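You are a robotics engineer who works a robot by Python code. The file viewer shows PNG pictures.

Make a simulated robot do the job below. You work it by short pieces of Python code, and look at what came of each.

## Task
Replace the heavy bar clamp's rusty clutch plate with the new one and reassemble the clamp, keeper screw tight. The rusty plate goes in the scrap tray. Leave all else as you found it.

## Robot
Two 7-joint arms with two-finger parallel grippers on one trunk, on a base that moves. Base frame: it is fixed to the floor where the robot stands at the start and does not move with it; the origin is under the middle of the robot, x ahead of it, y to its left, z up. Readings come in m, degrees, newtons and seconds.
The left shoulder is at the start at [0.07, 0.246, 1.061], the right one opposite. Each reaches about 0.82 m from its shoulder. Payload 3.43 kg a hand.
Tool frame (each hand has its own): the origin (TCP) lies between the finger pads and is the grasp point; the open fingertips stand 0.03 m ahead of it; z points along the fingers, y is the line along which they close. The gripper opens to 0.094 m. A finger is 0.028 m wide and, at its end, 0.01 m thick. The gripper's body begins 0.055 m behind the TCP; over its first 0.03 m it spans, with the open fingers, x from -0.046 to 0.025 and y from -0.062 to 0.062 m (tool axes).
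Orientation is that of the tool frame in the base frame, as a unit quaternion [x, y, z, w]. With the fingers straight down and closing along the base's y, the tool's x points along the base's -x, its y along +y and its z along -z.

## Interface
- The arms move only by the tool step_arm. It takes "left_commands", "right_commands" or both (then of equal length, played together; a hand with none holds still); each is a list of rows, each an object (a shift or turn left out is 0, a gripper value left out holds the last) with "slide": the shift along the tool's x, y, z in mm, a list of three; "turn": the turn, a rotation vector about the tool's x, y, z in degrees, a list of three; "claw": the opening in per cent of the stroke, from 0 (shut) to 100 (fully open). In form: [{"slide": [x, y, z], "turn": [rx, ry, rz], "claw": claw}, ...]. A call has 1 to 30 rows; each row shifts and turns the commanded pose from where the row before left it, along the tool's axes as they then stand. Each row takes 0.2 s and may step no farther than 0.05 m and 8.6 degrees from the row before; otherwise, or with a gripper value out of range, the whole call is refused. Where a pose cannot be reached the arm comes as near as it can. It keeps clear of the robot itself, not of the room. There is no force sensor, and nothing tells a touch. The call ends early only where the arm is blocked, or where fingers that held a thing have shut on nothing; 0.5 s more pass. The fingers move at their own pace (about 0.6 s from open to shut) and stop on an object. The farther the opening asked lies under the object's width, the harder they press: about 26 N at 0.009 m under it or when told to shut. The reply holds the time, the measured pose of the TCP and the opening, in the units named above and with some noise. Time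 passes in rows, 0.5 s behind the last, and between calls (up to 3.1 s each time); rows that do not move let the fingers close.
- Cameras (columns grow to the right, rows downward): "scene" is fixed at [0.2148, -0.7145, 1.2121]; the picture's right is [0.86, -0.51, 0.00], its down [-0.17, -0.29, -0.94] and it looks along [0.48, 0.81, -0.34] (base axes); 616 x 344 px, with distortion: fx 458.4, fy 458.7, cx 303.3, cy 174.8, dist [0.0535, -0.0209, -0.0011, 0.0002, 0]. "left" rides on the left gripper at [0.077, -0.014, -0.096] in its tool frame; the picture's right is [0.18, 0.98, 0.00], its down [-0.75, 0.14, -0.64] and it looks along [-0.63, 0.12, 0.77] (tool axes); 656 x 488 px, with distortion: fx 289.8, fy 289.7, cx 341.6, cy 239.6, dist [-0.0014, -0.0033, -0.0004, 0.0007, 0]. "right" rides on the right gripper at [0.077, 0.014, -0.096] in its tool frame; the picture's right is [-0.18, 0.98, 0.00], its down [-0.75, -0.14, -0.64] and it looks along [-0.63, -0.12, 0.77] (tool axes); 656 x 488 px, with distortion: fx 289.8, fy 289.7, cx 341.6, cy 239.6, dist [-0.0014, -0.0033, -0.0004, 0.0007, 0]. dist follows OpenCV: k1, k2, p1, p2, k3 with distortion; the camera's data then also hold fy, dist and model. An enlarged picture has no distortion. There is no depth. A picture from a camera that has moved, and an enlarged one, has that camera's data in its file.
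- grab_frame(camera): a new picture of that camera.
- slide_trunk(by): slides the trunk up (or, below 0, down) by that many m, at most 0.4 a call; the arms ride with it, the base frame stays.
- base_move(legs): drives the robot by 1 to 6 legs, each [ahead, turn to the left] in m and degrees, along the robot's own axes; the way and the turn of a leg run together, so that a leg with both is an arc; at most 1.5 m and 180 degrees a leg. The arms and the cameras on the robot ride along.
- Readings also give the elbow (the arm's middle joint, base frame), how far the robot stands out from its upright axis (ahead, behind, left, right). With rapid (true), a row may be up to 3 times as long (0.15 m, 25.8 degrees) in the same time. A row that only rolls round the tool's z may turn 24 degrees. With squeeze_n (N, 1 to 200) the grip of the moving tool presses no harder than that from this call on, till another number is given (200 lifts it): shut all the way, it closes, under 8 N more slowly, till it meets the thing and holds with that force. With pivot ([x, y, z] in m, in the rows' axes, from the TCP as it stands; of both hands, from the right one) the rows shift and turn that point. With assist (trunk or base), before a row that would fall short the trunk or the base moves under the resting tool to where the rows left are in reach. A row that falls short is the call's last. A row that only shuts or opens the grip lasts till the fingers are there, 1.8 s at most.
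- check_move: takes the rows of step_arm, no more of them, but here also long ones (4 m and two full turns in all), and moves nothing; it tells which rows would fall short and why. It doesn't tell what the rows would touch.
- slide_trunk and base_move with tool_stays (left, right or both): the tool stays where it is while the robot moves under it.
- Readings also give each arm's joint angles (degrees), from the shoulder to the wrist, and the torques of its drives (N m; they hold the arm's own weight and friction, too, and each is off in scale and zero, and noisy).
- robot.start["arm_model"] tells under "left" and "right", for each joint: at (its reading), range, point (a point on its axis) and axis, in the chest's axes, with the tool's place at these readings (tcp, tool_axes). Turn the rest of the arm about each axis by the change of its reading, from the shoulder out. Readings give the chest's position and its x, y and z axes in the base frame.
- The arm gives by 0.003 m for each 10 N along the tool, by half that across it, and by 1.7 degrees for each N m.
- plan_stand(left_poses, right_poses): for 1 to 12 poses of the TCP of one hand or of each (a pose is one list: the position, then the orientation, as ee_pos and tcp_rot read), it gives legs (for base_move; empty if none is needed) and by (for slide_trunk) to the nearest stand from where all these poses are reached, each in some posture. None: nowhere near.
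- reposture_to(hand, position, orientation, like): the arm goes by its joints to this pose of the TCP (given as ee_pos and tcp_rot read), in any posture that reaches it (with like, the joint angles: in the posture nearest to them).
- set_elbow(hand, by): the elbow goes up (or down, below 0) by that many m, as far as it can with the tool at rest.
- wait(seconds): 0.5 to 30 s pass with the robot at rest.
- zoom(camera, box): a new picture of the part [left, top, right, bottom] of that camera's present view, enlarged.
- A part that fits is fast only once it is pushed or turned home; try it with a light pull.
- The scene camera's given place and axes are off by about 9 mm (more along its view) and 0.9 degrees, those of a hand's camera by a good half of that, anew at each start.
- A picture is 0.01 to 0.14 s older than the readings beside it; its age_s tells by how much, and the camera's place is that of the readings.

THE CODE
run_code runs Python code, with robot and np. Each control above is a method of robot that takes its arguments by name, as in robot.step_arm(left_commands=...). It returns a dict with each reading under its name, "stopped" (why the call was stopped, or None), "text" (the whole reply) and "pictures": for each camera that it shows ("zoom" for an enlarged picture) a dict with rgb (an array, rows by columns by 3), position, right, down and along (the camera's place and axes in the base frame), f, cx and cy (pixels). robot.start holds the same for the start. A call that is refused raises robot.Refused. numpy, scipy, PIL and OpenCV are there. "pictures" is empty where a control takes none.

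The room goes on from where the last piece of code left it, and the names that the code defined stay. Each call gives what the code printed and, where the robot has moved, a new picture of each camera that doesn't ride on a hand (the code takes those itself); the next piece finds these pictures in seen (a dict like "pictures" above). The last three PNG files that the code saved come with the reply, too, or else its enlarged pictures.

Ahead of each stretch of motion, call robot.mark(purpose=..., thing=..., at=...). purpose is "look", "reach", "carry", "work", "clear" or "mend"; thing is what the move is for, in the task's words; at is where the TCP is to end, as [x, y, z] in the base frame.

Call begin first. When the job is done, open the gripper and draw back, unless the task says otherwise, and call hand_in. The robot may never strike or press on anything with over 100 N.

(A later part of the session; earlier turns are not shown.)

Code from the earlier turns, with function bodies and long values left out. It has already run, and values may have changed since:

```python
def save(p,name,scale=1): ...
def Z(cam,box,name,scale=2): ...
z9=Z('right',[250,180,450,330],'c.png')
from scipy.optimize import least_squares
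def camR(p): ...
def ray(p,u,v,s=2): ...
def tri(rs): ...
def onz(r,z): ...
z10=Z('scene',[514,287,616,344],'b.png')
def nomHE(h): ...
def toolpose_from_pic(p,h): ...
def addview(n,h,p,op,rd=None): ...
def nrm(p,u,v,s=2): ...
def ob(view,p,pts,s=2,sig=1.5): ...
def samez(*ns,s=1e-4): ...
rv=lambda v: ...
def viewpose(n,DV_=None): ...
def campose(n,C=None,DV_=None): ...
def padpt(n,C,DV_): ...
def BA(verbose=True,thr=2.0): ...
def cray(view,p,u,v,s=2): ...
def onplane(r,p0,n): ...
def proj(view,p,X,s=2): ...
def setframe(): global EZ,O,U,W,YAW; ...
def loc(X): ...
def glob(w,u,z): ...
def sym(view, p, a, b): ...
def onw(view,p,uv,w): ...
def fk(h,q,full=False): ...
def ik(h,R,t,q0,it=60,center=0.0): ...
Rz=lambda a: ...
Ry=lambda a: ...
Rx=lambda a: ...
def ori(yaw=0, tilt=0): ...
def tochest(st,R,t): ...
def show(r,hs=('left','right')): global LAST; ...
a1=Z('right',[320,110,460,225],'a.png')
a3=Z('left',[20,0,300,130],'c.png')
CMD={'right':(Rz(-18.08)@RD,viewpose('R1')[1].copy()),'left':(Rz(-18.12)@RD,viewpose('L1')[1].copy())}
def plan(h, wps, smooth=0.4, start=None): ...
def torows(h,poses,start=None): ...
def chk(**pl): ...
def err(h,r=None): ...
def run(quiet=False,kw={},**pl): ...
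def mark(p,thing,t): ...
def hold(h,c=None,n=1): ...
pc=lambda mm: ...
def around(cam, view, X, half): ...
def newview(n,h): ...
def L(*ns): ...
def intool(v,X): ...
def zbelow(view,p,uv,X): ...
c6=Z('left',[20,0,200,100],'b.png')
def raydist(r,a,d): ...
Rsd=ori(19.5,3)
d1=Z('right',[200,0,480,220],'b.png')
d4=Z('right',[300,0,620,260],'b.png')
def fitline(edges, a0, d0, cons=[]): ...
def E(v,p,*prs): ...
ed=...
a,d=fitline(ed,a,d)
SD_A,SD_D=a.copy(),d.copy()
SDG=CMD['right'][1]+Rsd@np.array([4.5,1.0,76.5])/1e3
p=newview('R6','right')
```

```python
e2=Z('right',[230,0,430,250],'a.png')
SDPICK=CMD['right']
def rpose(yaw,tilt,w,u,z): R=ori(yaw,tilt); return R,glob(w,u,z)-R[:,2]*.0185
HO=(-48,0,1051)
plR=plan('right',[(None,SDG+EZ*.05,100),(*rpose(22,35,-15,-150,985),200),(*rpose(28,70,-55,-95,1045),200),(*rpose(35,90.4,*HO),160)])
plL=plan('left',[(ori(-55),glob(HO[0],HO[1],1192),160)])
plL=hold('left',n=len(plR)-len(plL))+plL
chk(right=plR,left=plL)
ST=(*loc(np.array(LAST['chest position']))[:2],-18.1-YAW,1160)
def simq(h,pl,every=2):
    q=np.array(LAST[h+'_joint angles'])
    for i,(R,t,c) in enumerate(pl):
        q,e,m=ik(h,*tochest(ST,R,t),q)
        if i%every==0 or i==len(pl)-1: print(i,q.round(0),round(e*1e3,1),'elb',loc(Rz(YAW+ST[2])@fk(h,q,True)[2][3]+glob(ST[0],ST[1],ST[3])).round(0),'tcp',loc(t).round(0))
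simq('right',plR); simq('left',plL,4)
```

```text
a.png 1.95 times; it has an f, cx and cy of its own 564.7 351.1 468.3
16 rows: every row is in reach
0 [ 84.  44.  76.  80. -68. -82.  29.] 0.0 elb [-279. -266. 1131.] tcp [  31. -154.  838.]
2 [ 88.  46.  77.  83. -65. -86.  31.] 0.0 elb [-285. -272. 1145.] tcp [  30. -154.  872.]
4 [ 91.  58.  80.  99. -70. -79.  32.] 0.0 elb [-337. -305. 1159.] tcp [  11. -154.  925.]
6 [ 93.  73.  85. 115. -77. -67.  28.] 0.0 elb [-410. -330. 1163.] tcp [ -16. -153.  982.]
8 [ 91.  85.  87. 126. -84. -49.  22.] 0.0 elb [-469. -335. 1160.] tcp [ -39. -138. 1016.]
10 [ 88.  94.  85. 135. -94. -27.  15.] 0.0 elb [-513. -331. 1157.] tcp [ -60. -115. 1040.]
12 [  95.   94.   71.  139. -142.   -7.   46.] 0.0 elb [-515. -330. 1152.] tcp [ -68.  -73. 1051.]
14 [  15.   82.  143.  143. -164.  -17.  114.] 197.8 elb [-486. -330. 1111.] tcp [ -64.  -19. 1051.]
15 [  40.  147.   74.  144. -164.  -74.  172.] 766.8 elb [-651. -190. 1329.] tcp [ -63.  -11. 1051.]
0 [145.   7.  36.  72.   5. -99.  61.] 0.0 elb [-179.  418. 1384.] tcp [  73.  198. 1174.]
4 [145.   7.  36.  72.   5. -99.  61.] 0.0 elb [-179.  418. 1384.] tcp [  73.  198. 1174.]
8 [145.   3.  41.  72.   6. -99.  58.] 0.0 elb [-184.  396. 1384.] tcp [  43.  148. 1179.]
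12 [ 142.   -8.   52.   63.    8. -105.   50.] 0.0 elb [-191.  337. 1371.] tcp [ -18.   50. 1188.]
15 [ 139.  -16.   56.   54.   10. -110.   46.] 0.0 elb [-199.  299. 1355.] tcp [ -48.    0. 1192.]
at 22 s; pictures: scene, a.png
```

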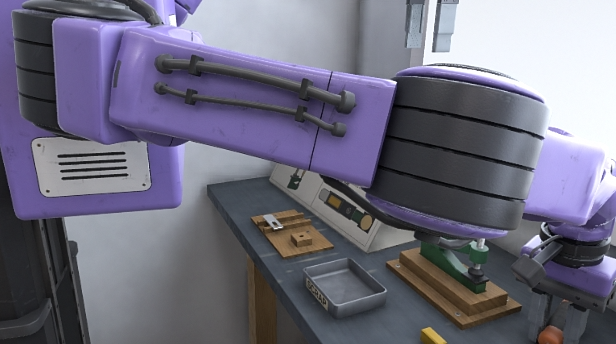

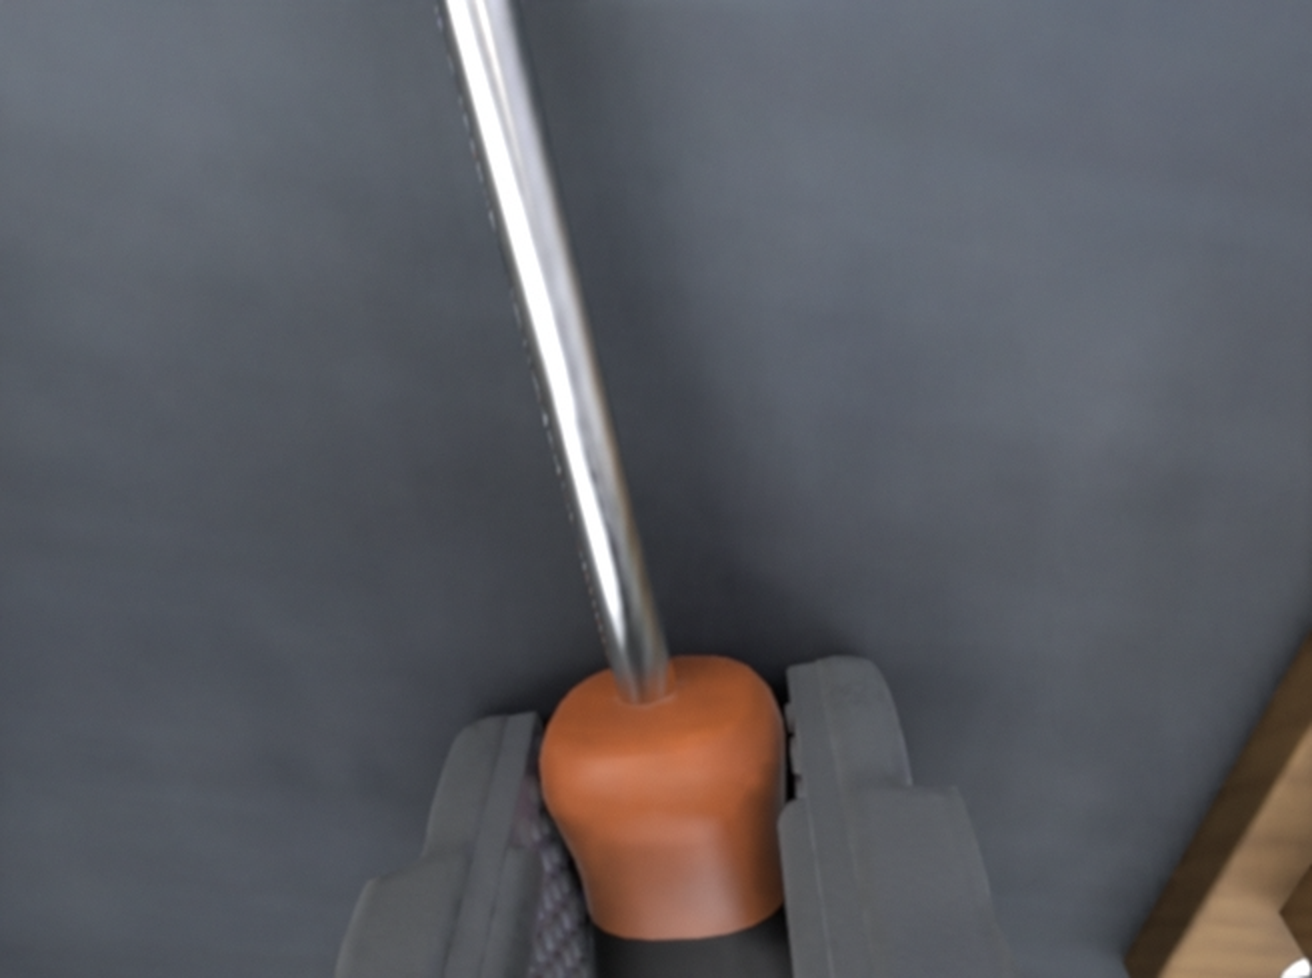

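```python
HO=(-70,20,1051); YR=85
plR=plan('right',[(None,SDG+EZ*.05,100),(*rpose(30,30,-10,-150,985),200),(*rpose(62,65,-65,-80,1050),200),(*rpose(YR,90.4,*HO),160)])
plL=plan('left',[(ori(YR-90),glob(HO[0],HO[1],1190),160)])
plL=hold('left',n=len(plR)-len(plL))+plL
chk(right=plR,left=plL)
simq('right',plR); simq('left',plL,4)
for R,t,c in plR[::2]: print('tip',loc(t+R@[.121,0,.0185]).round(0),'end',loc(t+R@[-.088,0,.0185]).round(0),'body',loc(t+R@[.022,-.055,-.055]).round(0),'cam',loc(t+R@[.09,.014,-.1]).round(0))
```

```text
18 rows: every row is in reach
0 [ 84.  44.  76.  80. -68. -82.  29.] 0.0 elb [-279. -266. 1131.] tcp [  31. -154.  838.]
2 [ 88.  46.  77.  83. -65. -86.  31.] 0.0 elb [-285. -272. 1146.] tcp [  30. -154.  873.]
4 [ 92.  58.  81.  98. -68. -81.  27.] 0.0 elb [-338. -306. 1160.] tcp [  10. -154.  932.]
6 [ 93.  72.  87. 112. -68. -71.  16.] 0.0 elb [-406. -329. 1164.] tcp [ -16. -152.  994.]
8 [ 90.  80.  90. 117. -58. -60.  -5.] 0.0 elb [-445. -334. 1160.] tcp [ -36. -134. 1020.]
10 [ 86.  85.  92. 118. -40. -53. -31.] 0.0 elb [-468. -335. 1158.] tcp [ -56. -114. 1040.]
12 [ 83.  85.  93. 118. -19. -53. -56.] 0.0 elb [-472. -335. 1155.] tcp [ -71.  -88. 1056.]
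14 [ 78.  78.  92. 114.   0. -58. -74.] 0.0 elb [-436. -333. 1142.] tcp [ -72.  -44. 1054.]
16 [ 72.  69.  93. 108.  13. -65. -84.] 0.0 elb [-395. -324. 1122.] tcp [ -72.   -4. 1051.]
17 [ 72.  67.  93. 108.  15. -66. -85.] 0.0 elb [-388. -322. 1118.] tcp [ -72.    2. 1051.]
0 [145.   7.  36.  72.   5. -99.  61.] 0.0 elb [-179.  418. 1384.] tcp [  73.  198. 1174.]
4 [145.   7.  36.  72.   5. -99.  61.] 0.0 elb [-179.  418. 1384.] tcp [  73.  198. 1174.]
8 [146.   6.  36.  73.   6. -98.  62.] 0.0 elb [-181.  415. 1386.] tcp [  69.  192. 1175.]
12 [149.  -3.  41.  74.  12. -97.  74.] 0.0 elb [-209.  370. 1396.] tcp [   2.  109. 1182.]
16 [ 151.  -15.   47.   67.   19. -100.   86.] 0.0 elb [-236.  315. 1390.] tcp [ -65.   26. 1190.]
17 [ 151.  -16.   47.   66.   20. -100.   87.] 0.0 elb [-238.  311. 1389.] tcp [ -70.   20. 1190.]
tip [ -82. -194.  813.] end [ 115. -124.  824.] body [  26. -214.  892.] cam [ -63. -173.  933.]
tip [ -82. -194.  848.] end [ 114. -124.  860.] body [  25. -214.  927.] cam [ -65. -173.  968.]
tip [ -93. -200.  884.] end [  93. -118.  936.] body [   1. -219.  980.] cam [ -97. -188. 1007.]
tip [-100. -200.  919.] end [  58. -109. 1021.] body [ -28. -223. 1030.] cam [-133. -205. 1037.]
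tip [ -98. -182.  926.] end [  24.  -85. 1065.] body [ -40. -212. 1044.] cam [-147. -212. 1035.]
tip [ -93. -155.  931.] end [ -13.  -63. 1100.] body [ -47. -193. 1052.] cam [-149. -210. 1026.]
tip [ -87. -116.  937.] end [ -46.  -42. 1128.] body [ -49. -166. 1057.] cam [-142. -196. 1014.]
tip [-77. -50. 932.] end [ -60.  -10. 1137.] body [ -36. -116. 1043.] cam [-119. -152.  987.]
tip [-70.  12. 930.] end [ -69.   16. 1139.] body [ -23.  -66. 1030.] cam [ -97. -104.  963.]
at 22 s; pictures: scene
```

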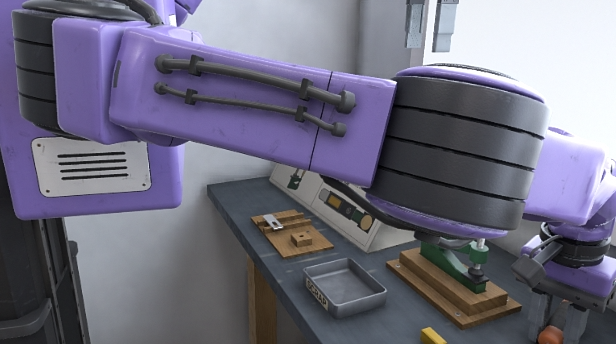

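```python
plL=plan('left',[(ori(YR-90),glob(HO[0],HO[1],1190),160,pc(56))])
plL=hold('left',n=len(plR)-len(plL))+plL
mark('carry','screwdriver',plR[-1][1])
run(right=plR,left=plL)
p=newview('R7','right'); save(p,'a.png',2)
p=newview('L2','left'); save(p,'b.png',2)
f1=Z('left',[230,20,450,230],'c.png')
```

```text
t 26.2 stopped None base [0.2747, -0.0244, -17.9] chest z 1.1596
  right [ -70.4    1.3 1050.4] ypr [-70.92 -89.64 155.95] op 0.0278 q [69.5, 67.1, 95.9, 107.4, 13.6, -66.3, -84.1] tau [13.81, 2.18, 9.21, 2.38, 1.02, 0.24, 0.03] elb [-387. -322. 1114.]
  left [ -68.2   20.8 1190.2] ypr [-4.87 -0.13 -0.1 ] op 0.0563 q [148.5, -12.9, 51.0, 66.4, 14.6, -101.1, 90.3] tau [12.62, 9.66, 2.78, -7.39, -0.05, 0.04, -0.01] elb [-225.  316. 1387.]
   meas-cmd right [ 1.2 -0.3 -0.5] [-0.06  0.15  0.03] cmd [ -71.6    1.6 1050.9]
   meas-cmd left [1.8 0.8 0.2] [-0.11 -0.12  0.13] cmd [ -70.   20. 1190.]
   pic-cmd R7 [ 0.3 -1.7  0.3] [-0.19  0.21 -0.12]
   pic-cmd L2 [ 1.3 -0.  -0.3] [-0.09  0.11  0.14]
c.png 2.32 times; it has an f, cx and cy of its own 672.5 332.1 511.0
at 26 s; pictures: scene, a.png, b.png, c.png
```

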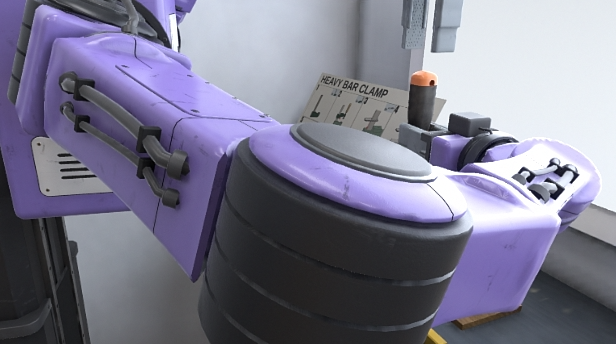

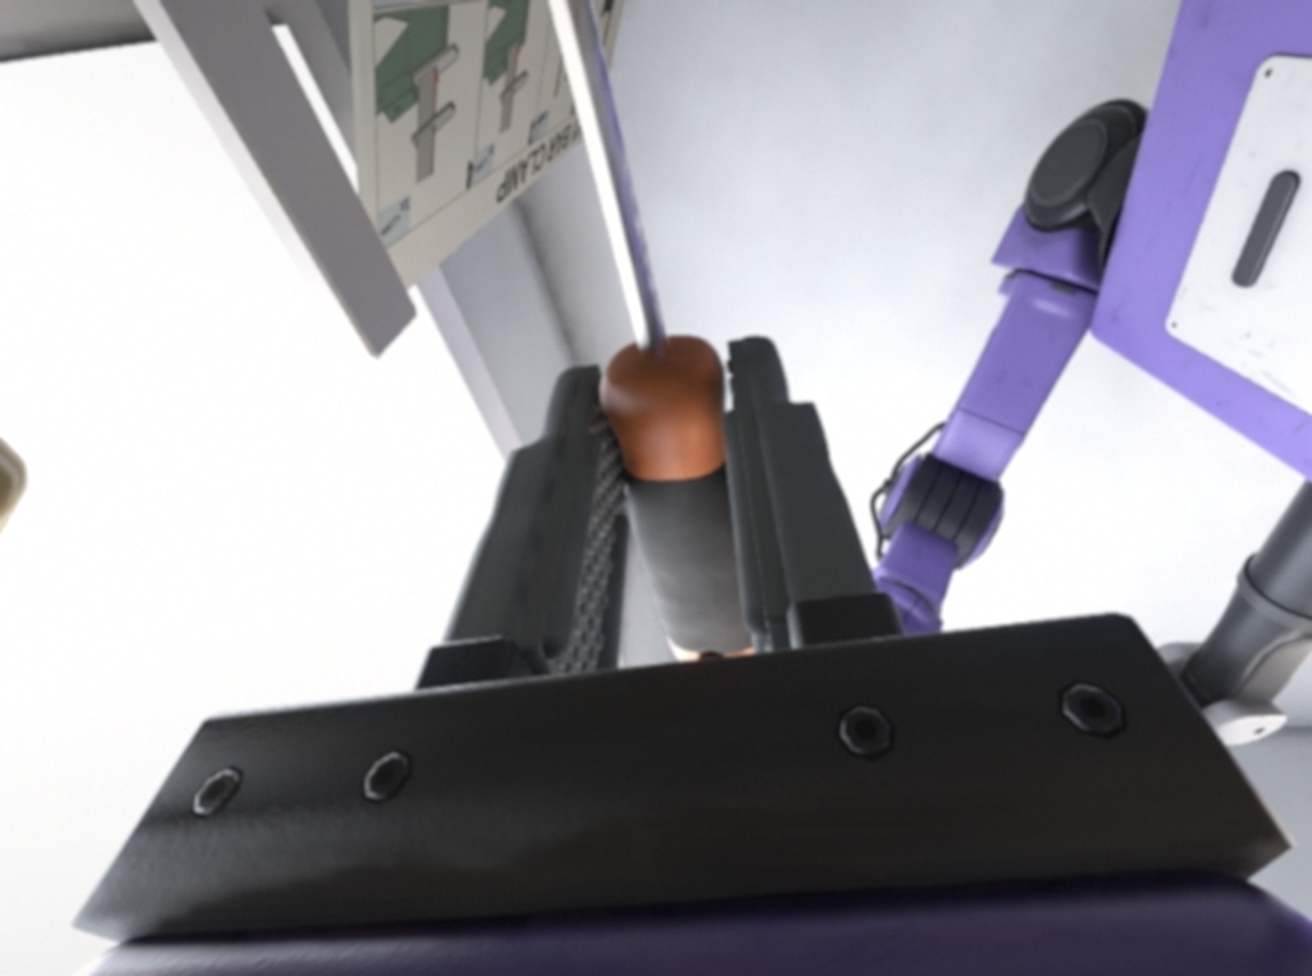

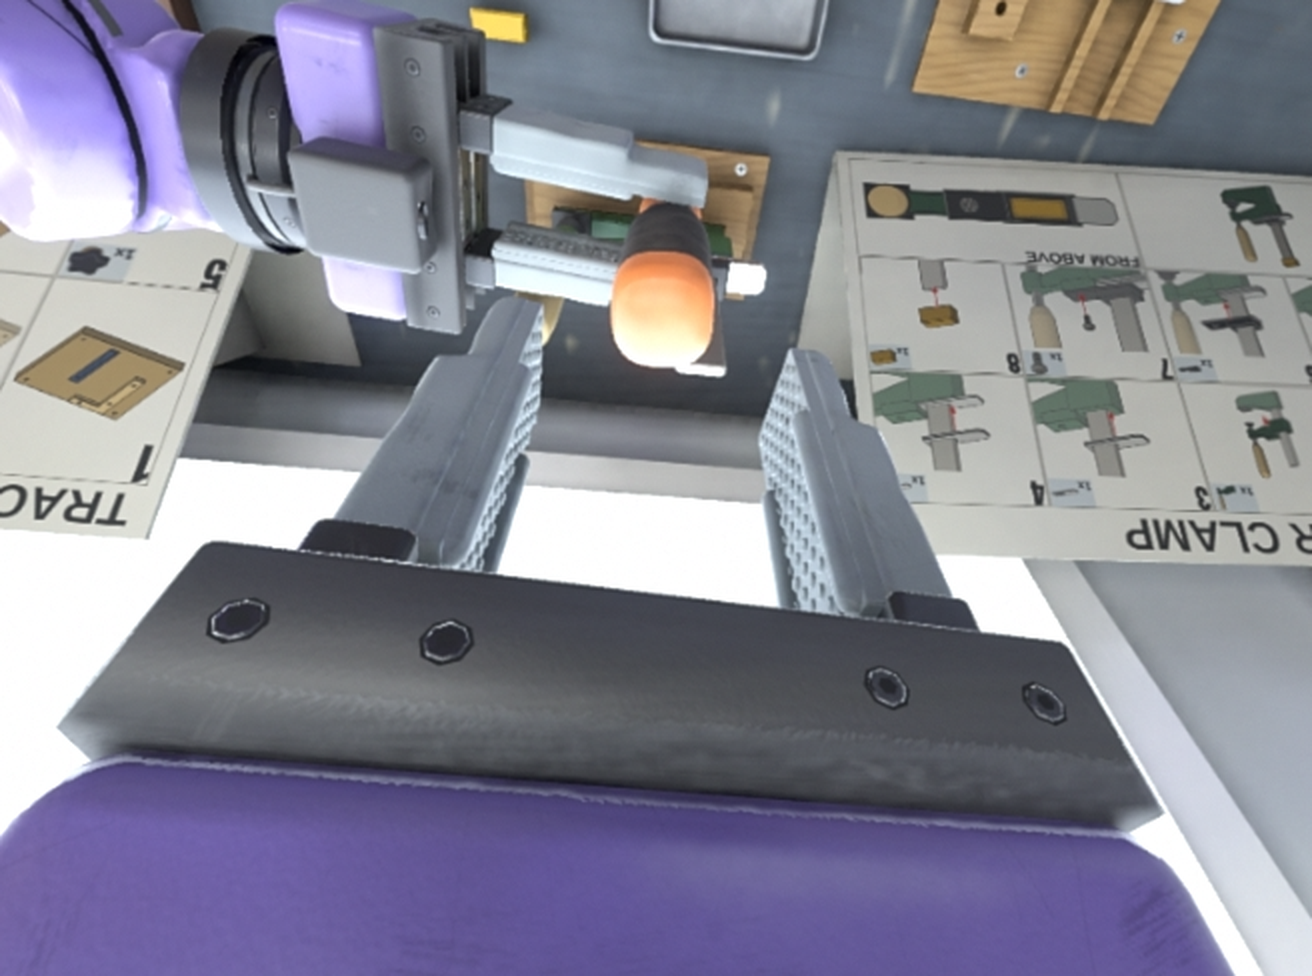

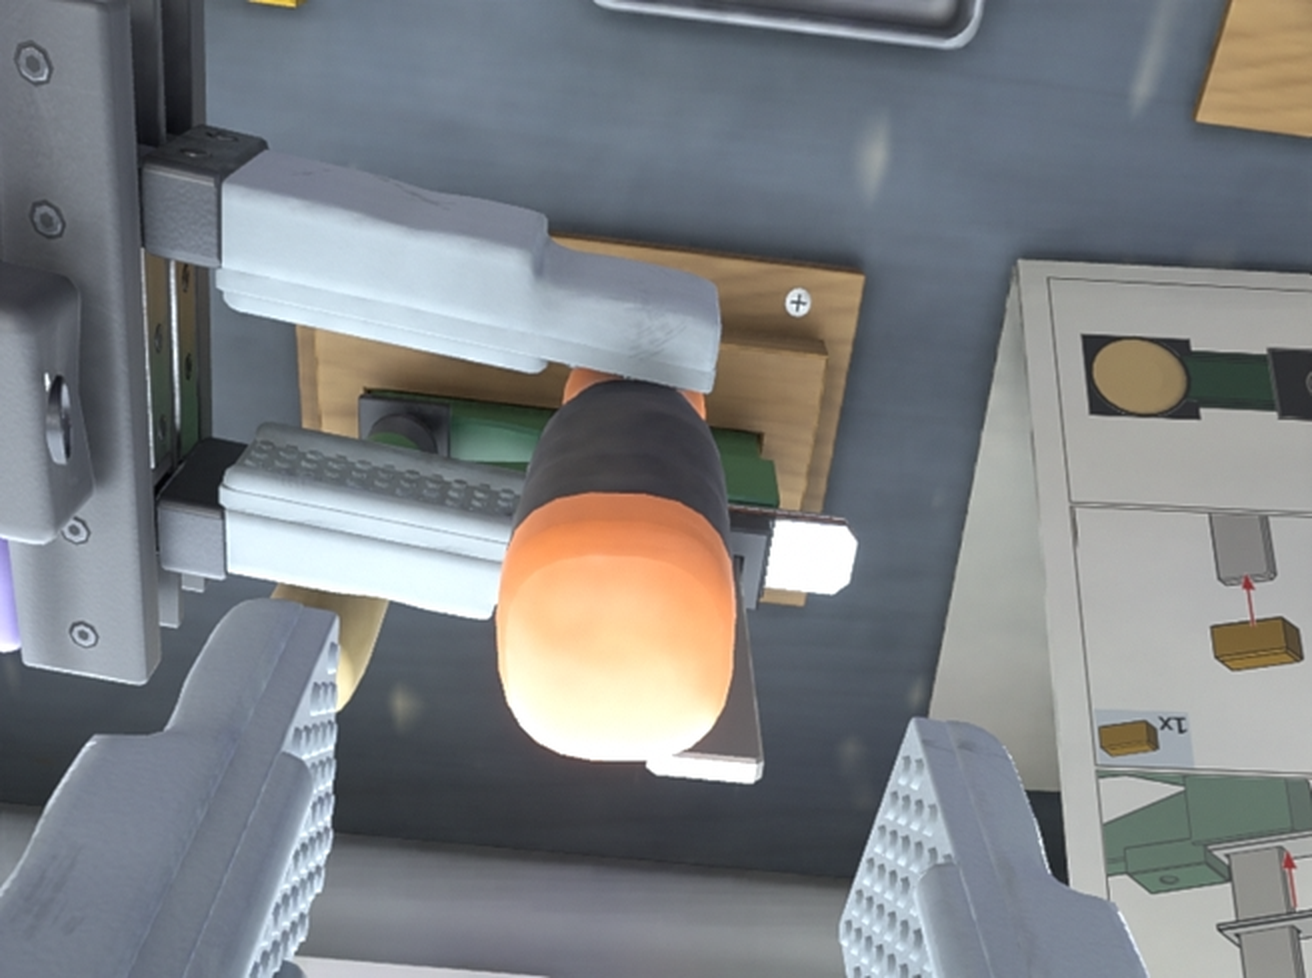

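```python
f2=Z('scene',[340,30,520,132],'a.png')
f3=Z('right',[160,0,460,340],'b.png')
f4=Z('left',[400,0,656,190],'c.png')
```

```text
a.png 3.41 times; it has an f, cx and cy of its own 1563.0 -119.5 490.2
b.png 1.43 times; it has an f, cx and cy of its own 414.6 373.9 344.5
c.png 2.53 times; it has an f, cx and cy of its own 732.4 -147.5 613.3
at 26 s; pictures: a.png, b.png, c.png
```

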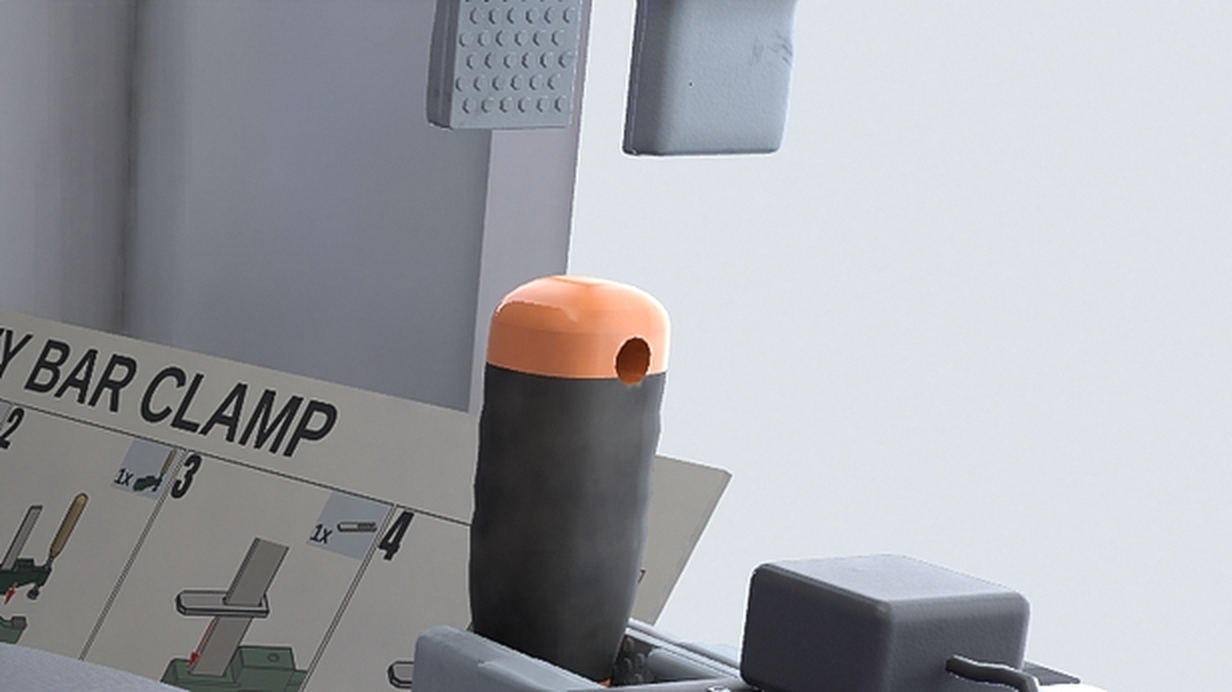

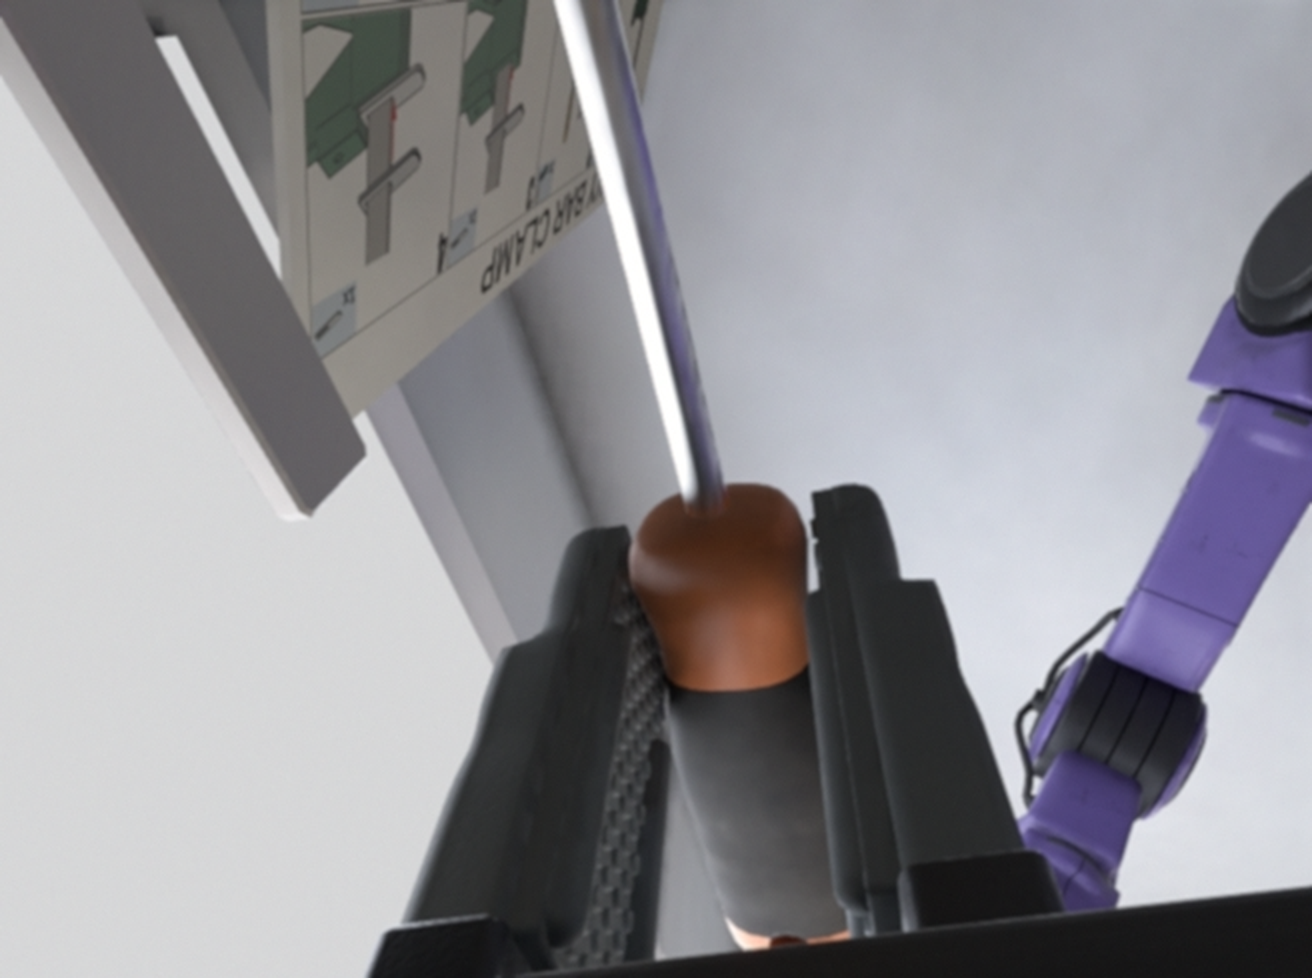

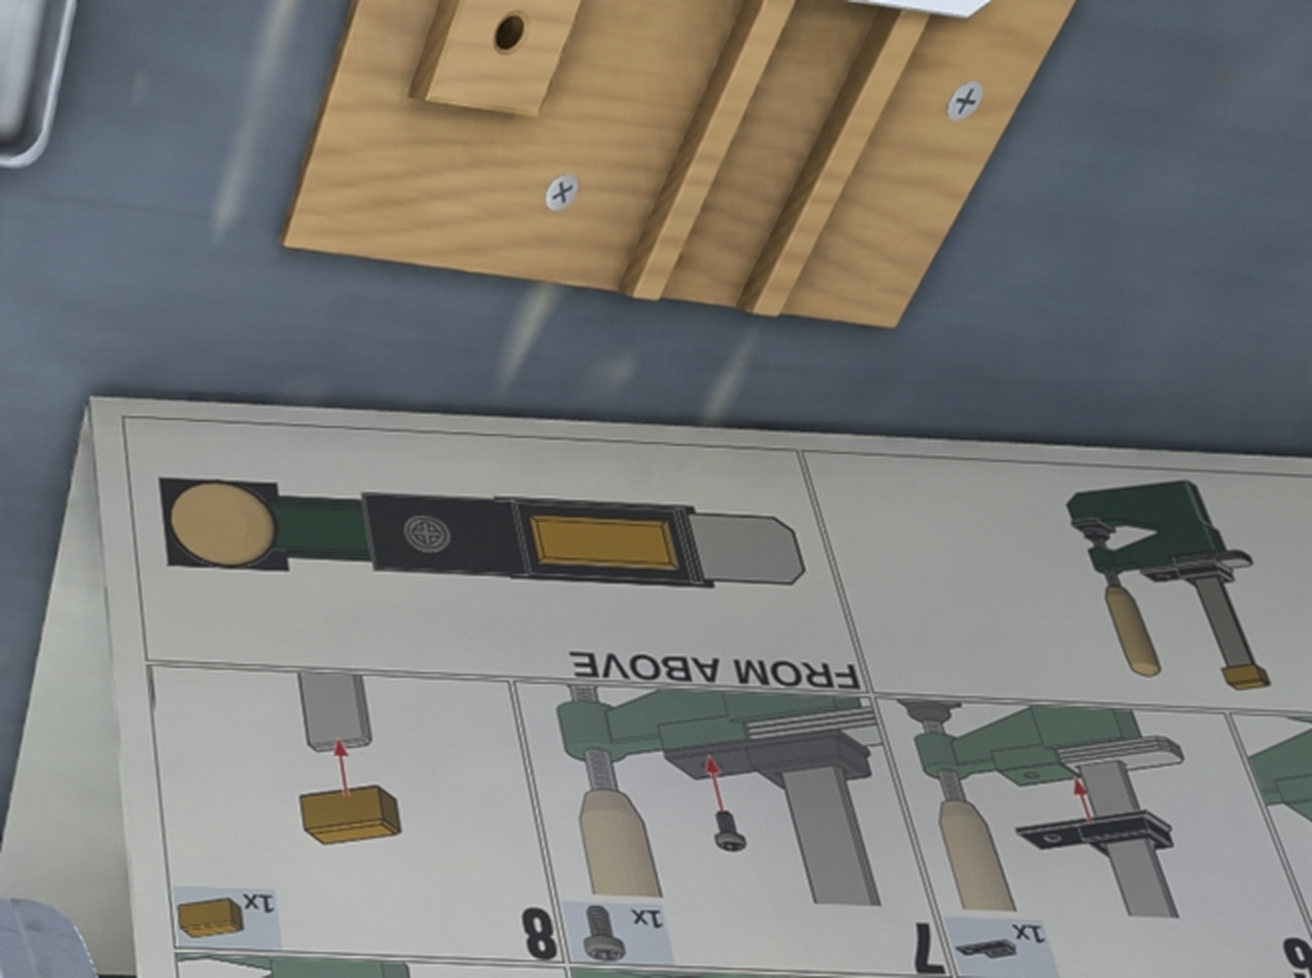

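```python
ob('L2',f4,dict(hole=(510,34),hs1=(562,192),hs2=(965,101),hbBR=(285,245,2.5),hbBL=(895,327,2.5),bdR=(122,416),bdM=(801,451),bdM2=(871,695),bd8R=(147,663),bd78=(512,681),bd56=(1229,713),bd4R=(173,950)))
ob('L2',f1,{'ssL':(798,301),'@L2:+-':(337,612,2.5),'@L2:++':(912,716,2.5),'@L2:-+':(839,925,3),'@R7:-+':(712,394,3)})
ob('S',f2,{'@L2:++':(448,129,2),'@L2:-+':(571,127,2),'@L2:+-':(622,154,2)})
ob('R7',f3,{'bd4R':(301,17,2)})
BA(False)
ed=E('S',f2,(486,363,667,371),(470,560,641,568),(489,325,670,333))+E('R7',f3,(552,3,614,0),(682,495,722,488),(630,570,804,535))+E('L2',f1,(498,610,735,615),(527,465,721,470),(565,395,705,408))
a,d=fitline(ed,glob(*HO),EZ)
print(loc(a),loc(a+d*.068),'tilt',np.degrees([d@W,d@U]))
print('in right',intool('R7',a),intool('R7',a+d*.068),'in left',intool('L2',a),intool('L2',a+d*.068))
print('prior in right',intool('R6',SD_A+SD_D*.105),intool('R6',SD_A+SD_D*.173))
print([raydist(cray('S',f2,*uv),a,d) for uv in[(486,363),(667,371),(578,277),(632,360)]])
print('left',loc(viewpose('L2')[1]),'right',loc(viewpose('R7')[1]))
```

```text
rms 0.44444404719795255 cost 52.33603301430718
  big R1 bd4R [-1.7 -1.7]
S [-2.21  1.35 14.8 ] [ 0.33  0.32 -0.45] +- [0.79 0.83 0.79] [0.06 0.06 0.06]
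left [-3.24  5.03  1.44] [-0.71  0.46 -0.2 ] +- [0.32 0.28 0.53] [0.1  0.09 0.08]
right [-3.31  1.53  8.59] [0.01 0.21 0.39] +- [0.24 0.22 0.47] [0.08 0.08 0.06]
pad [-0.2   0.86  0.23] [] +- [0.07 0.09 0.4 ] []
L0 [-0.2  -0.09  0.08] [-0.02  0.02  0.01]
R0 [-0.16 -0.25 -0.3 ] [ 0.01  0.   -0.  ]
R1 [ 0.19 -0.27 -0.51] [-0.12  0.1  -0.04]
L1 [0.48 0.28 0.2 ] [ 0.08 -0.07  0.02]
R2 [-0.29  0.03 -0.45] [ 0.07  0.21 -0.02]
R3 [ 0.33 -0.07  0.4 ] [-0.   -0.04 -0.01]
R4 [-0.03 -0.35 -0.05] [-0.03  0.02 -0.01]
R7 [0.09 0.37 0.42] [ 0.03 -0.01  0.01]
L2 [-0.4   0.28  0.22] [-0.   -0.04 -0.03]
line res [ 0.09  0.01 -0.09 -0.02  0.04 -0.01 -0.18  0.45 -0.27] radii [np.float64(17.0), np.float64(16.5), np.float64(17.0), np.float64(3.0), np.float64(2.9), np.float64(13.1), np.float64(15.2), np.float64(15.4), np.float64(12.6)]
[ -68.9   20.8 1051. ] [ -68.6   20.2 1119. ] tilt [ 0.2184 -0.5118]
in right [ 0.29 -0.17 19.97] [-67.71  -0.26  19.65] in left [ -0.12   0.46 139.19] [-0.36 -0.23 71.19]
prior in right [ 1.22 -0.62 18.3 ] [-66.78  -0.63  18.83]
[(np.float64(66.2), np.float64(-17.0)), (np.float64(66.5), np.float64(17.1)), (np.float64(83.4), np.float64(-1.3)), (np.float64(68.2), np.float64(10.4))]
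left [ -68.9   20.6 1190.2] right [ -70.8    1.  1051.2]
at 26 s; pictures: none, as the robot has not moved
```

```python
tL=CMD['left'][1]-EZ*.0915
mark('reach','screwdriver',tL)
run(left=plan('left',[(None,tL+EZ*.01,130),(None,tL,40)]))
p=newview('L3','left'); 
f5=Z('scene',[340,40,520,142],'a.png')
f6=Z('left',[210,60,490,300],'b.png')
p=newview('R8','right'); f7=Z('right',[260,150,460,340],'c.png')
```

```text
t 27.9 stopped None base [0.2747, -0.0244, -17.9] chest z 1.1596
  left [ -68.4   19.5 1099.5] ypr [-5.1   0.1  -0.13] op 0.0563 q [145.6, -14.2, 47.5, 77.0, 6.7, -83.1, 83.8] tau [13.15, 9.51, 2.46, -6.93, -0.07, 0.05, -0.04] elb [-214.  313. 1376.]
   meas-cmd left [ 1.6 -0.5  1. ] [-0.12  0.11 -0.1 ] cmd [ -70.    20.  1098.5]
   pic-cmd L3 [ 1.4 -0.8  1.1] [-0.2   0.1   0.04]
a.png 3.41 times; it has an f, cx and cy of its own 1563.0 -119.5 456.5
b.png 2.03 times; it has an f, cx and cy of its own 589.0 311.3 365.7
   pic-cmd R8 [ 0.5 -1.7  0.3] [-0.26  0.22 -0.13]
c.png 2.57 times; it has an f, cx and cy of its own 744.5 280.9 230.3
at 28 s; pictures: scene, a.png, b.png, c.png
```

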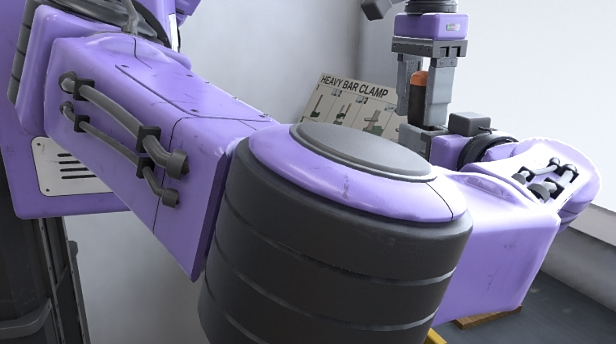

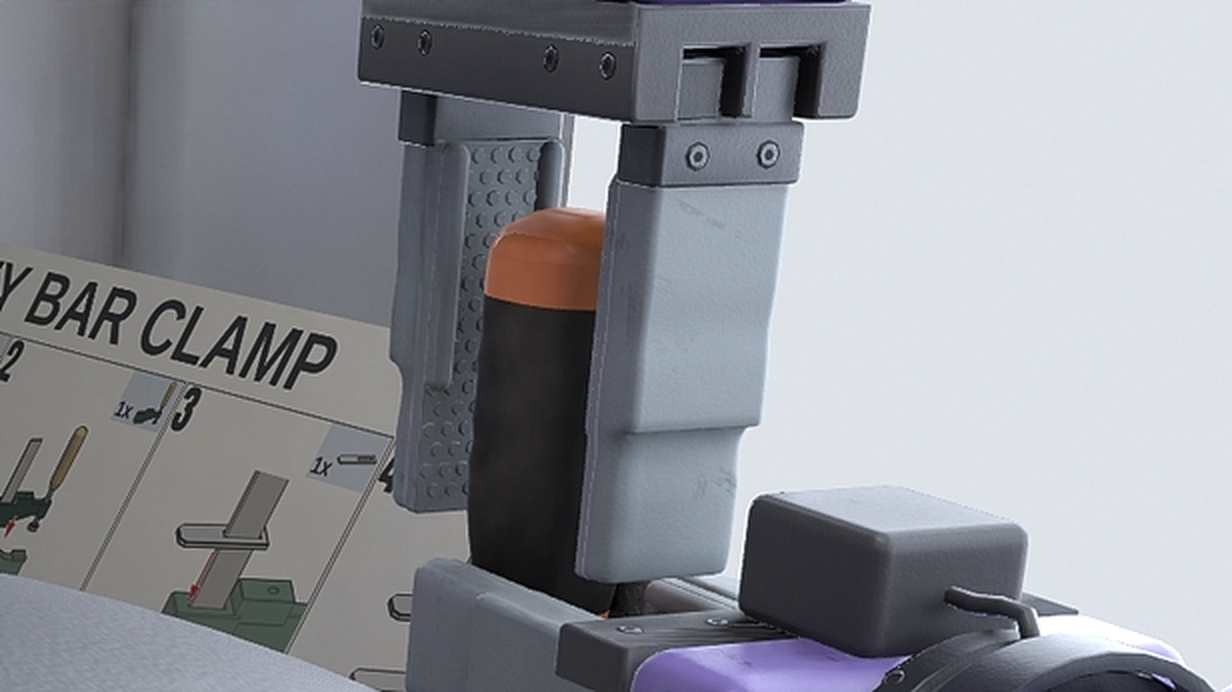

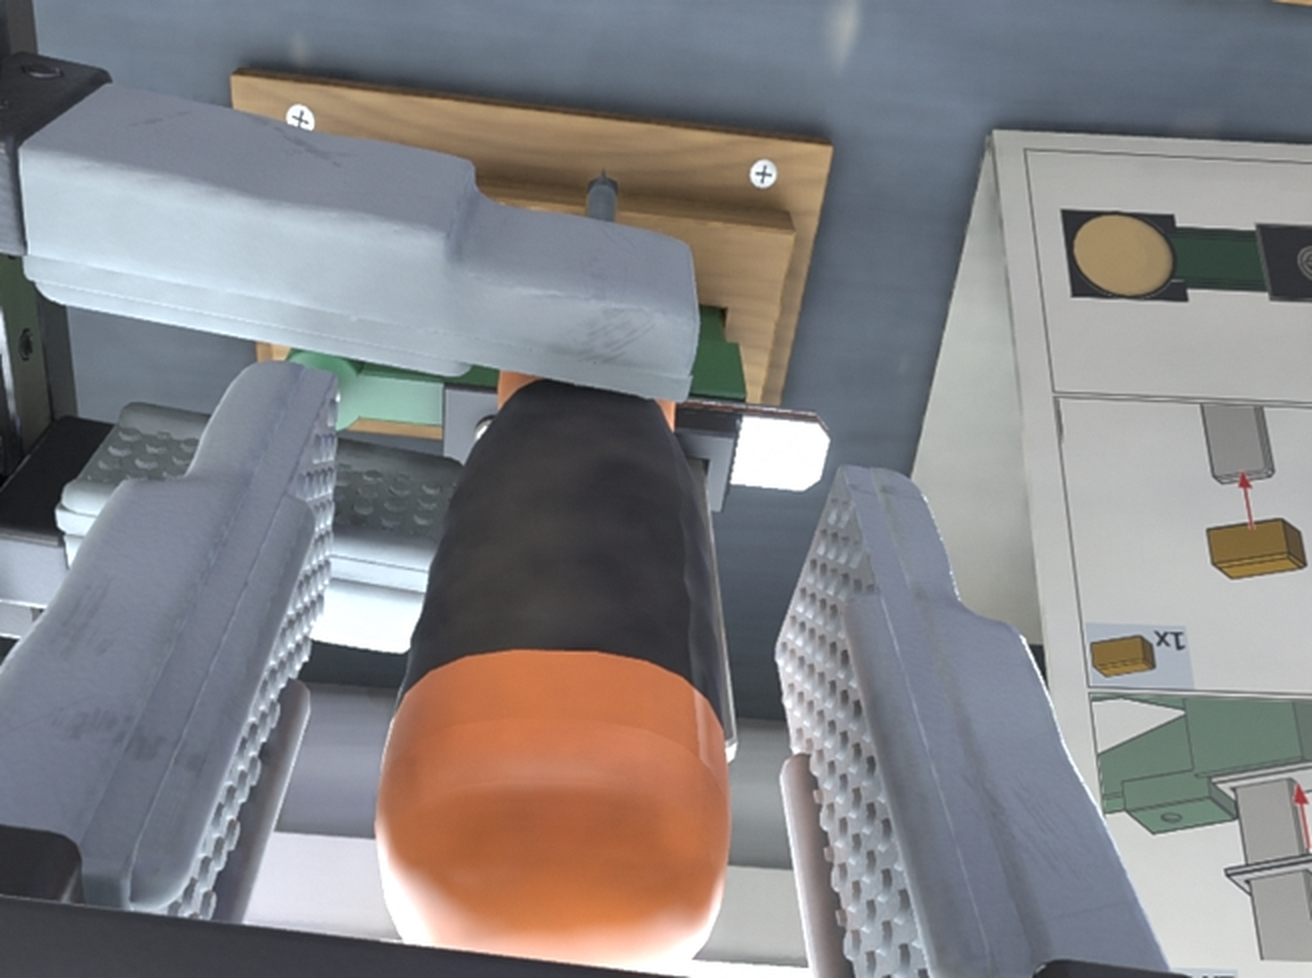

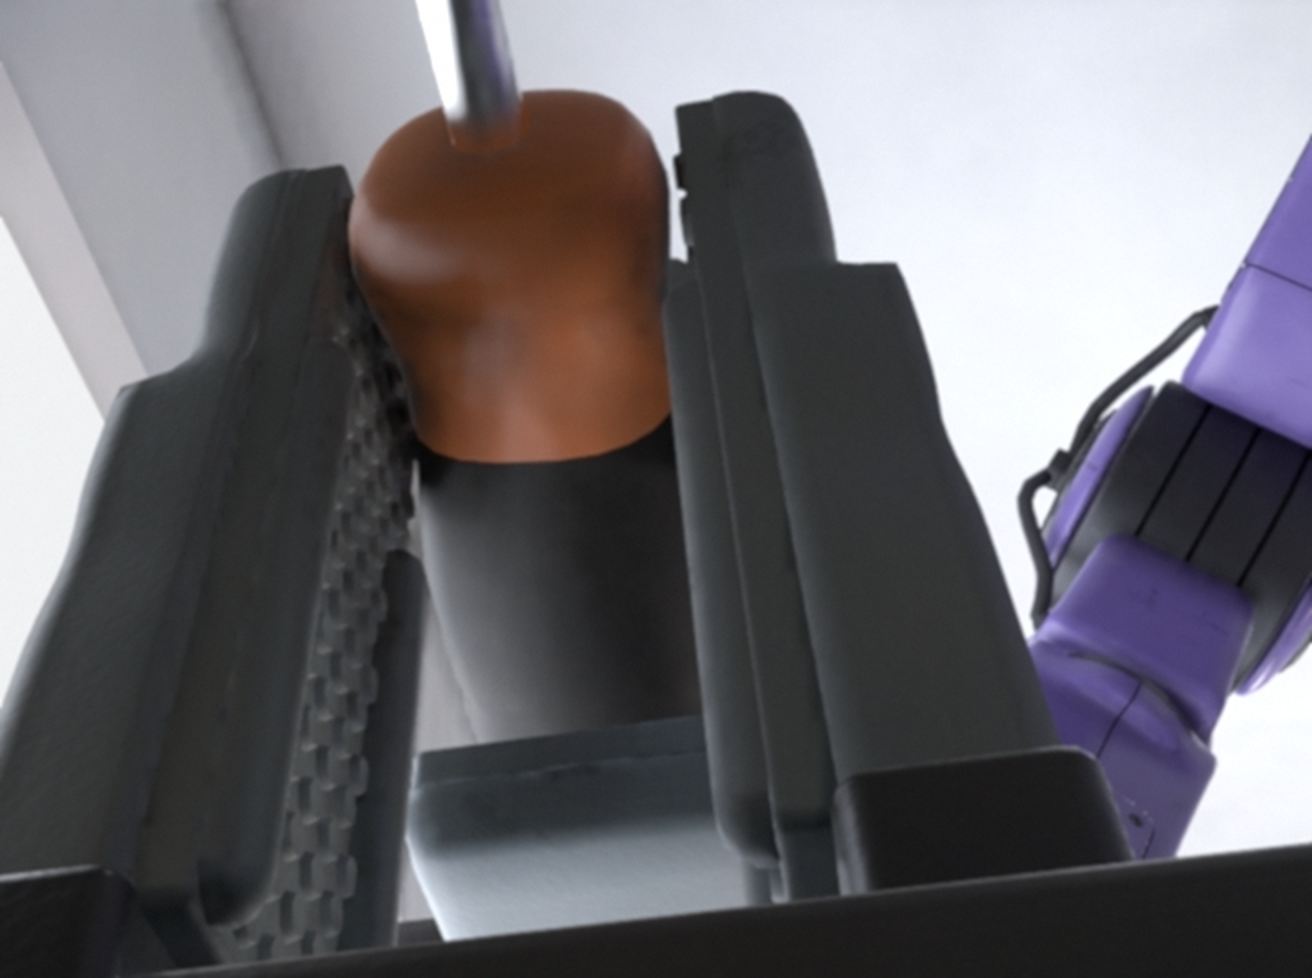

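```python
ob('L3',f6,{'ssL':(763,173),'ssR':(300,119),'bdR':(1026,149),'bd8R':(1054,397),'bd4R':(1087,692),'@L3:+-':(338,373,2.5),'@L3:++':(841,464,2.5),'@L3:-+':(775,650,3),'@R7:-+':(689,402,3)})
ob('S',f5,{'@L3:++':(416,514,2),'@L3:+-':(575,579,2)})
ob('R7',f7,{'@L3:--':(416,755,3)})
BA(False)
ed+=E('L3',f6,(587,190,618,190),(380,770,728,770),(498,395,675,405),(447,520,682,510))
a,d=fitline(ed,glob(*HO),EZ)
print('in left',intool('L3',a-d*.121),intool('L3',a),intool('L3',a+d*.068))
print('in right',intool('R7',a),intool('R7',a+d*.068))
print('tip',raydist(cray('L3',f6,603,170),a,d))
f8=Z('left',[312,98,366,138],'a.png')
```

```text
rms 0.4605053996010726 cost 59.324106832548054
  big R1 bd4R [-2.1 -1.6]
S [-2.26  1.07 14.53] [ 0.31  0.33 -0.45] +- [0.77 0.79 0.78] [0.06 0.06 0.05]
left [-3.28  4.91  1.3 ] [-0.72  0.5  -0.22] +- [0.3  0.25 0.5 ] [0.1  0.09 0.07]
right [-3.33  1.48  8.47] [-0.    0.21  0.4 ] +- [0.24 0.21 0.46] [0.08 0.08 0.06]
pad [-0.23  0.86  0.04] [] +- [0.07 0.08 0.38] []
L0 [-0.27 -0.18  0.1 ] [-0.03  0.03 -0.02]
R0 [-0.19 -0.3  -0.26] [-0.    0.02 -0.  ]
R1 [ 0.24 -0.29 -0.45] [-0.13  0.12 -0.05]
L1 [0.49 0.17 0.17] [ 0.08 -0.06 -0.01]
R2 [-0.24 -0.09 -0.47] [ 0.05  0.22 -0.02]
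R3 [ 0.35 -0.24  0.35] [-0.   -0.04 -0.02]
R4 [-0.02 -0.47 -0.07] [-0.03  0.02 -0.01]
R7 [ 0.23  0.4  -0.01] [ 0.07 -0.05  0.03]
L2 [-0.44  0.13  0.23] [-0.02 -0.04 -0.07]
L3 [-0.14  0.87  0.45] [ 0.05 -0.02  0.09]
line res [ 0.07 -0.03 -0.11 -0.08  0.09  0.06 -0.63  0.13 -0.49 -0.05  0.04 -0.14  1.17] radii [np.float64(17.0), np.float64(16.4), np.float64(17.0), np.float64(3.0), np.float64(2.8), np.float64(13.0), np.float64(15.1), np.float64(15.3), np.float64(12.6), np.float64(3.2), np.float64(15.6), np.float64(12.5), np.float64(13.9)]
in left [  0.38   2.11 170.01] [ 0.28  0.41 49.02] [  0.23  -0.54 -18.98]
in right [-0.14  0.09 19.63] [-68.13   0.14  19.17]
tip (np.float64(-127.9), np.float64(0.2))
a.png 12.14 times; it has an f, cx and cy of its own 3517.9 360.4 1720.9
at 28 s; pictures: a.png
```

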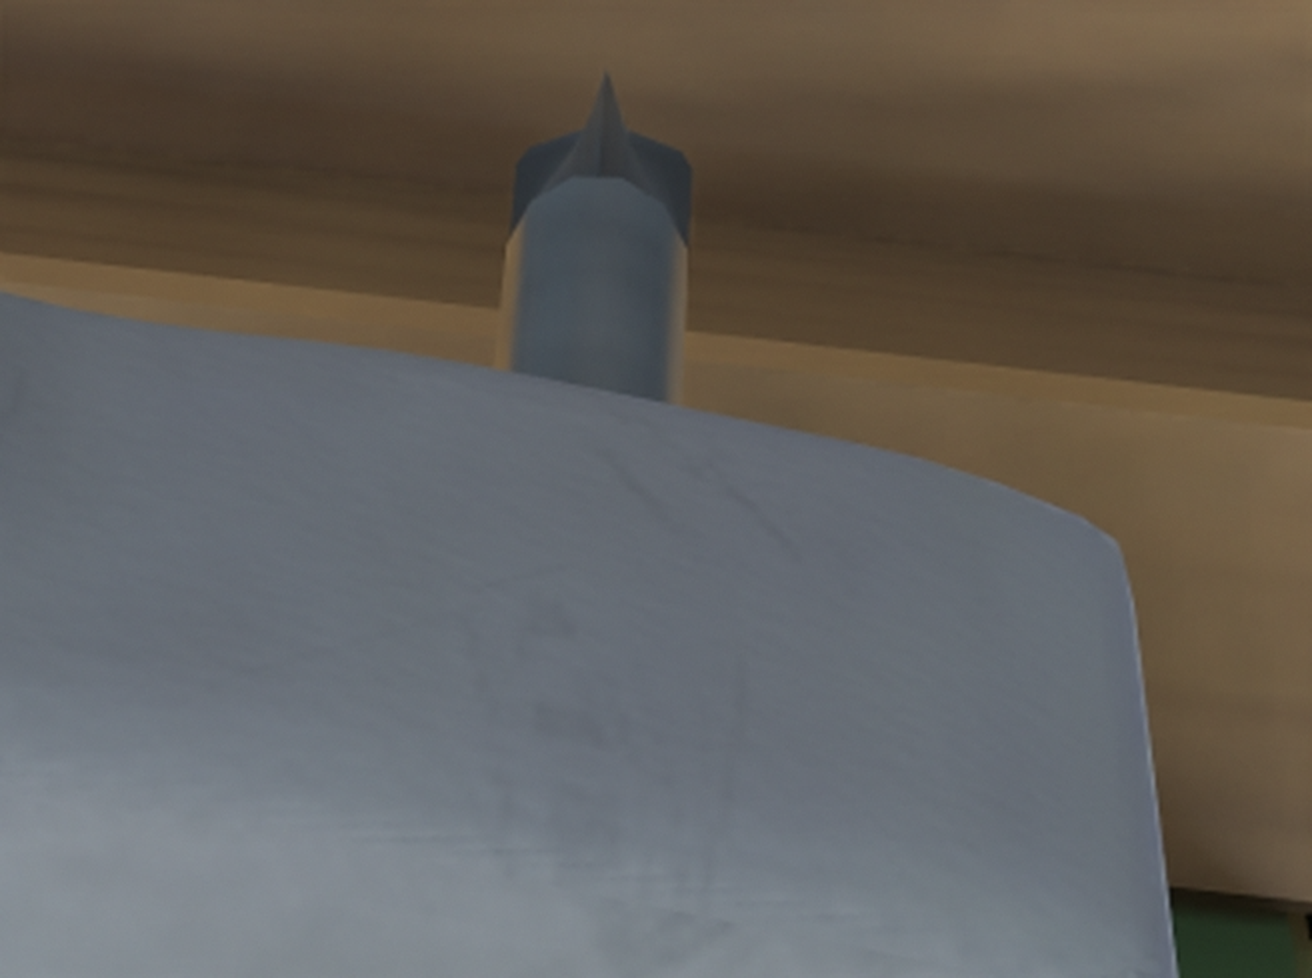

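```python
run(left=hold('left',0,1))
g0=Z('left',[312,98,366,138],'a.png',1)
HOR,HOL=CMD['right'],CMD['left']
if 0.028<LAST['left_opening']<0.036:
    mark('clear','screwdriver',CMD['right'][1]-CMD['right'][0][:,2]*.05)
    run(right=hold('right',pc(48),1))
g1=Z('left',[312,98,366,138],'b.png')
g2=Z('left',[210,60,490,300],'c.png')
```

```text
t 29.2 stopped None base [0.2747, -0.0244, -17.9] chest z 1.1598
  left [ -68.6   19.3 1099.1] ypr [-4.52 -0.03 -0.34] op 0.0302 q [145.1, -13.8, 48.1, 77.1, 5.7, -83.2, 84.8] tau [13.98, 8.49, 2.79, -6.82, -0.07, -0.17, -0.28] elb [-212.  310. 1377.]
   meas-cmd left [ 1.4 -0.7  0.6] [-0.34 -0.    0.48] cmd [ -70.    20.  1098.5]
a.png 12.14 times; it has an f, cx and cy of its own 3517.9 360.4 1720.9
t 29.7 stopped None base [0.2747, -0.0244, -17.9] chest z 1.1598
  right [ -70.7   -0.7 1050.3] ypr [-62.91 -89.74 147.7 ] op 0.0477 q [69.5, 67.1, 95.8, 107.4, 13.6, -66.2, -84.2] tau [13.5, 2.12, 8.74, 1.83, 0.95, 0.04, 0.07] elb [-387. -322. 1114.]
   meas-cmd right [ 0.9 -2.3 -0.6] [-0.17  0.15 -0.21] cmd [ -71.6    1.6 1050.9]
b.png 12.14 times; it has an f, cx and cy of its own 3517.9 360.4 1720.9
c.png 2.03 times; it has an f, cx and cy of its own 589.0 311.3 365.7
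at 30 s; pictures: scene, a.png, b.png, c.png
```

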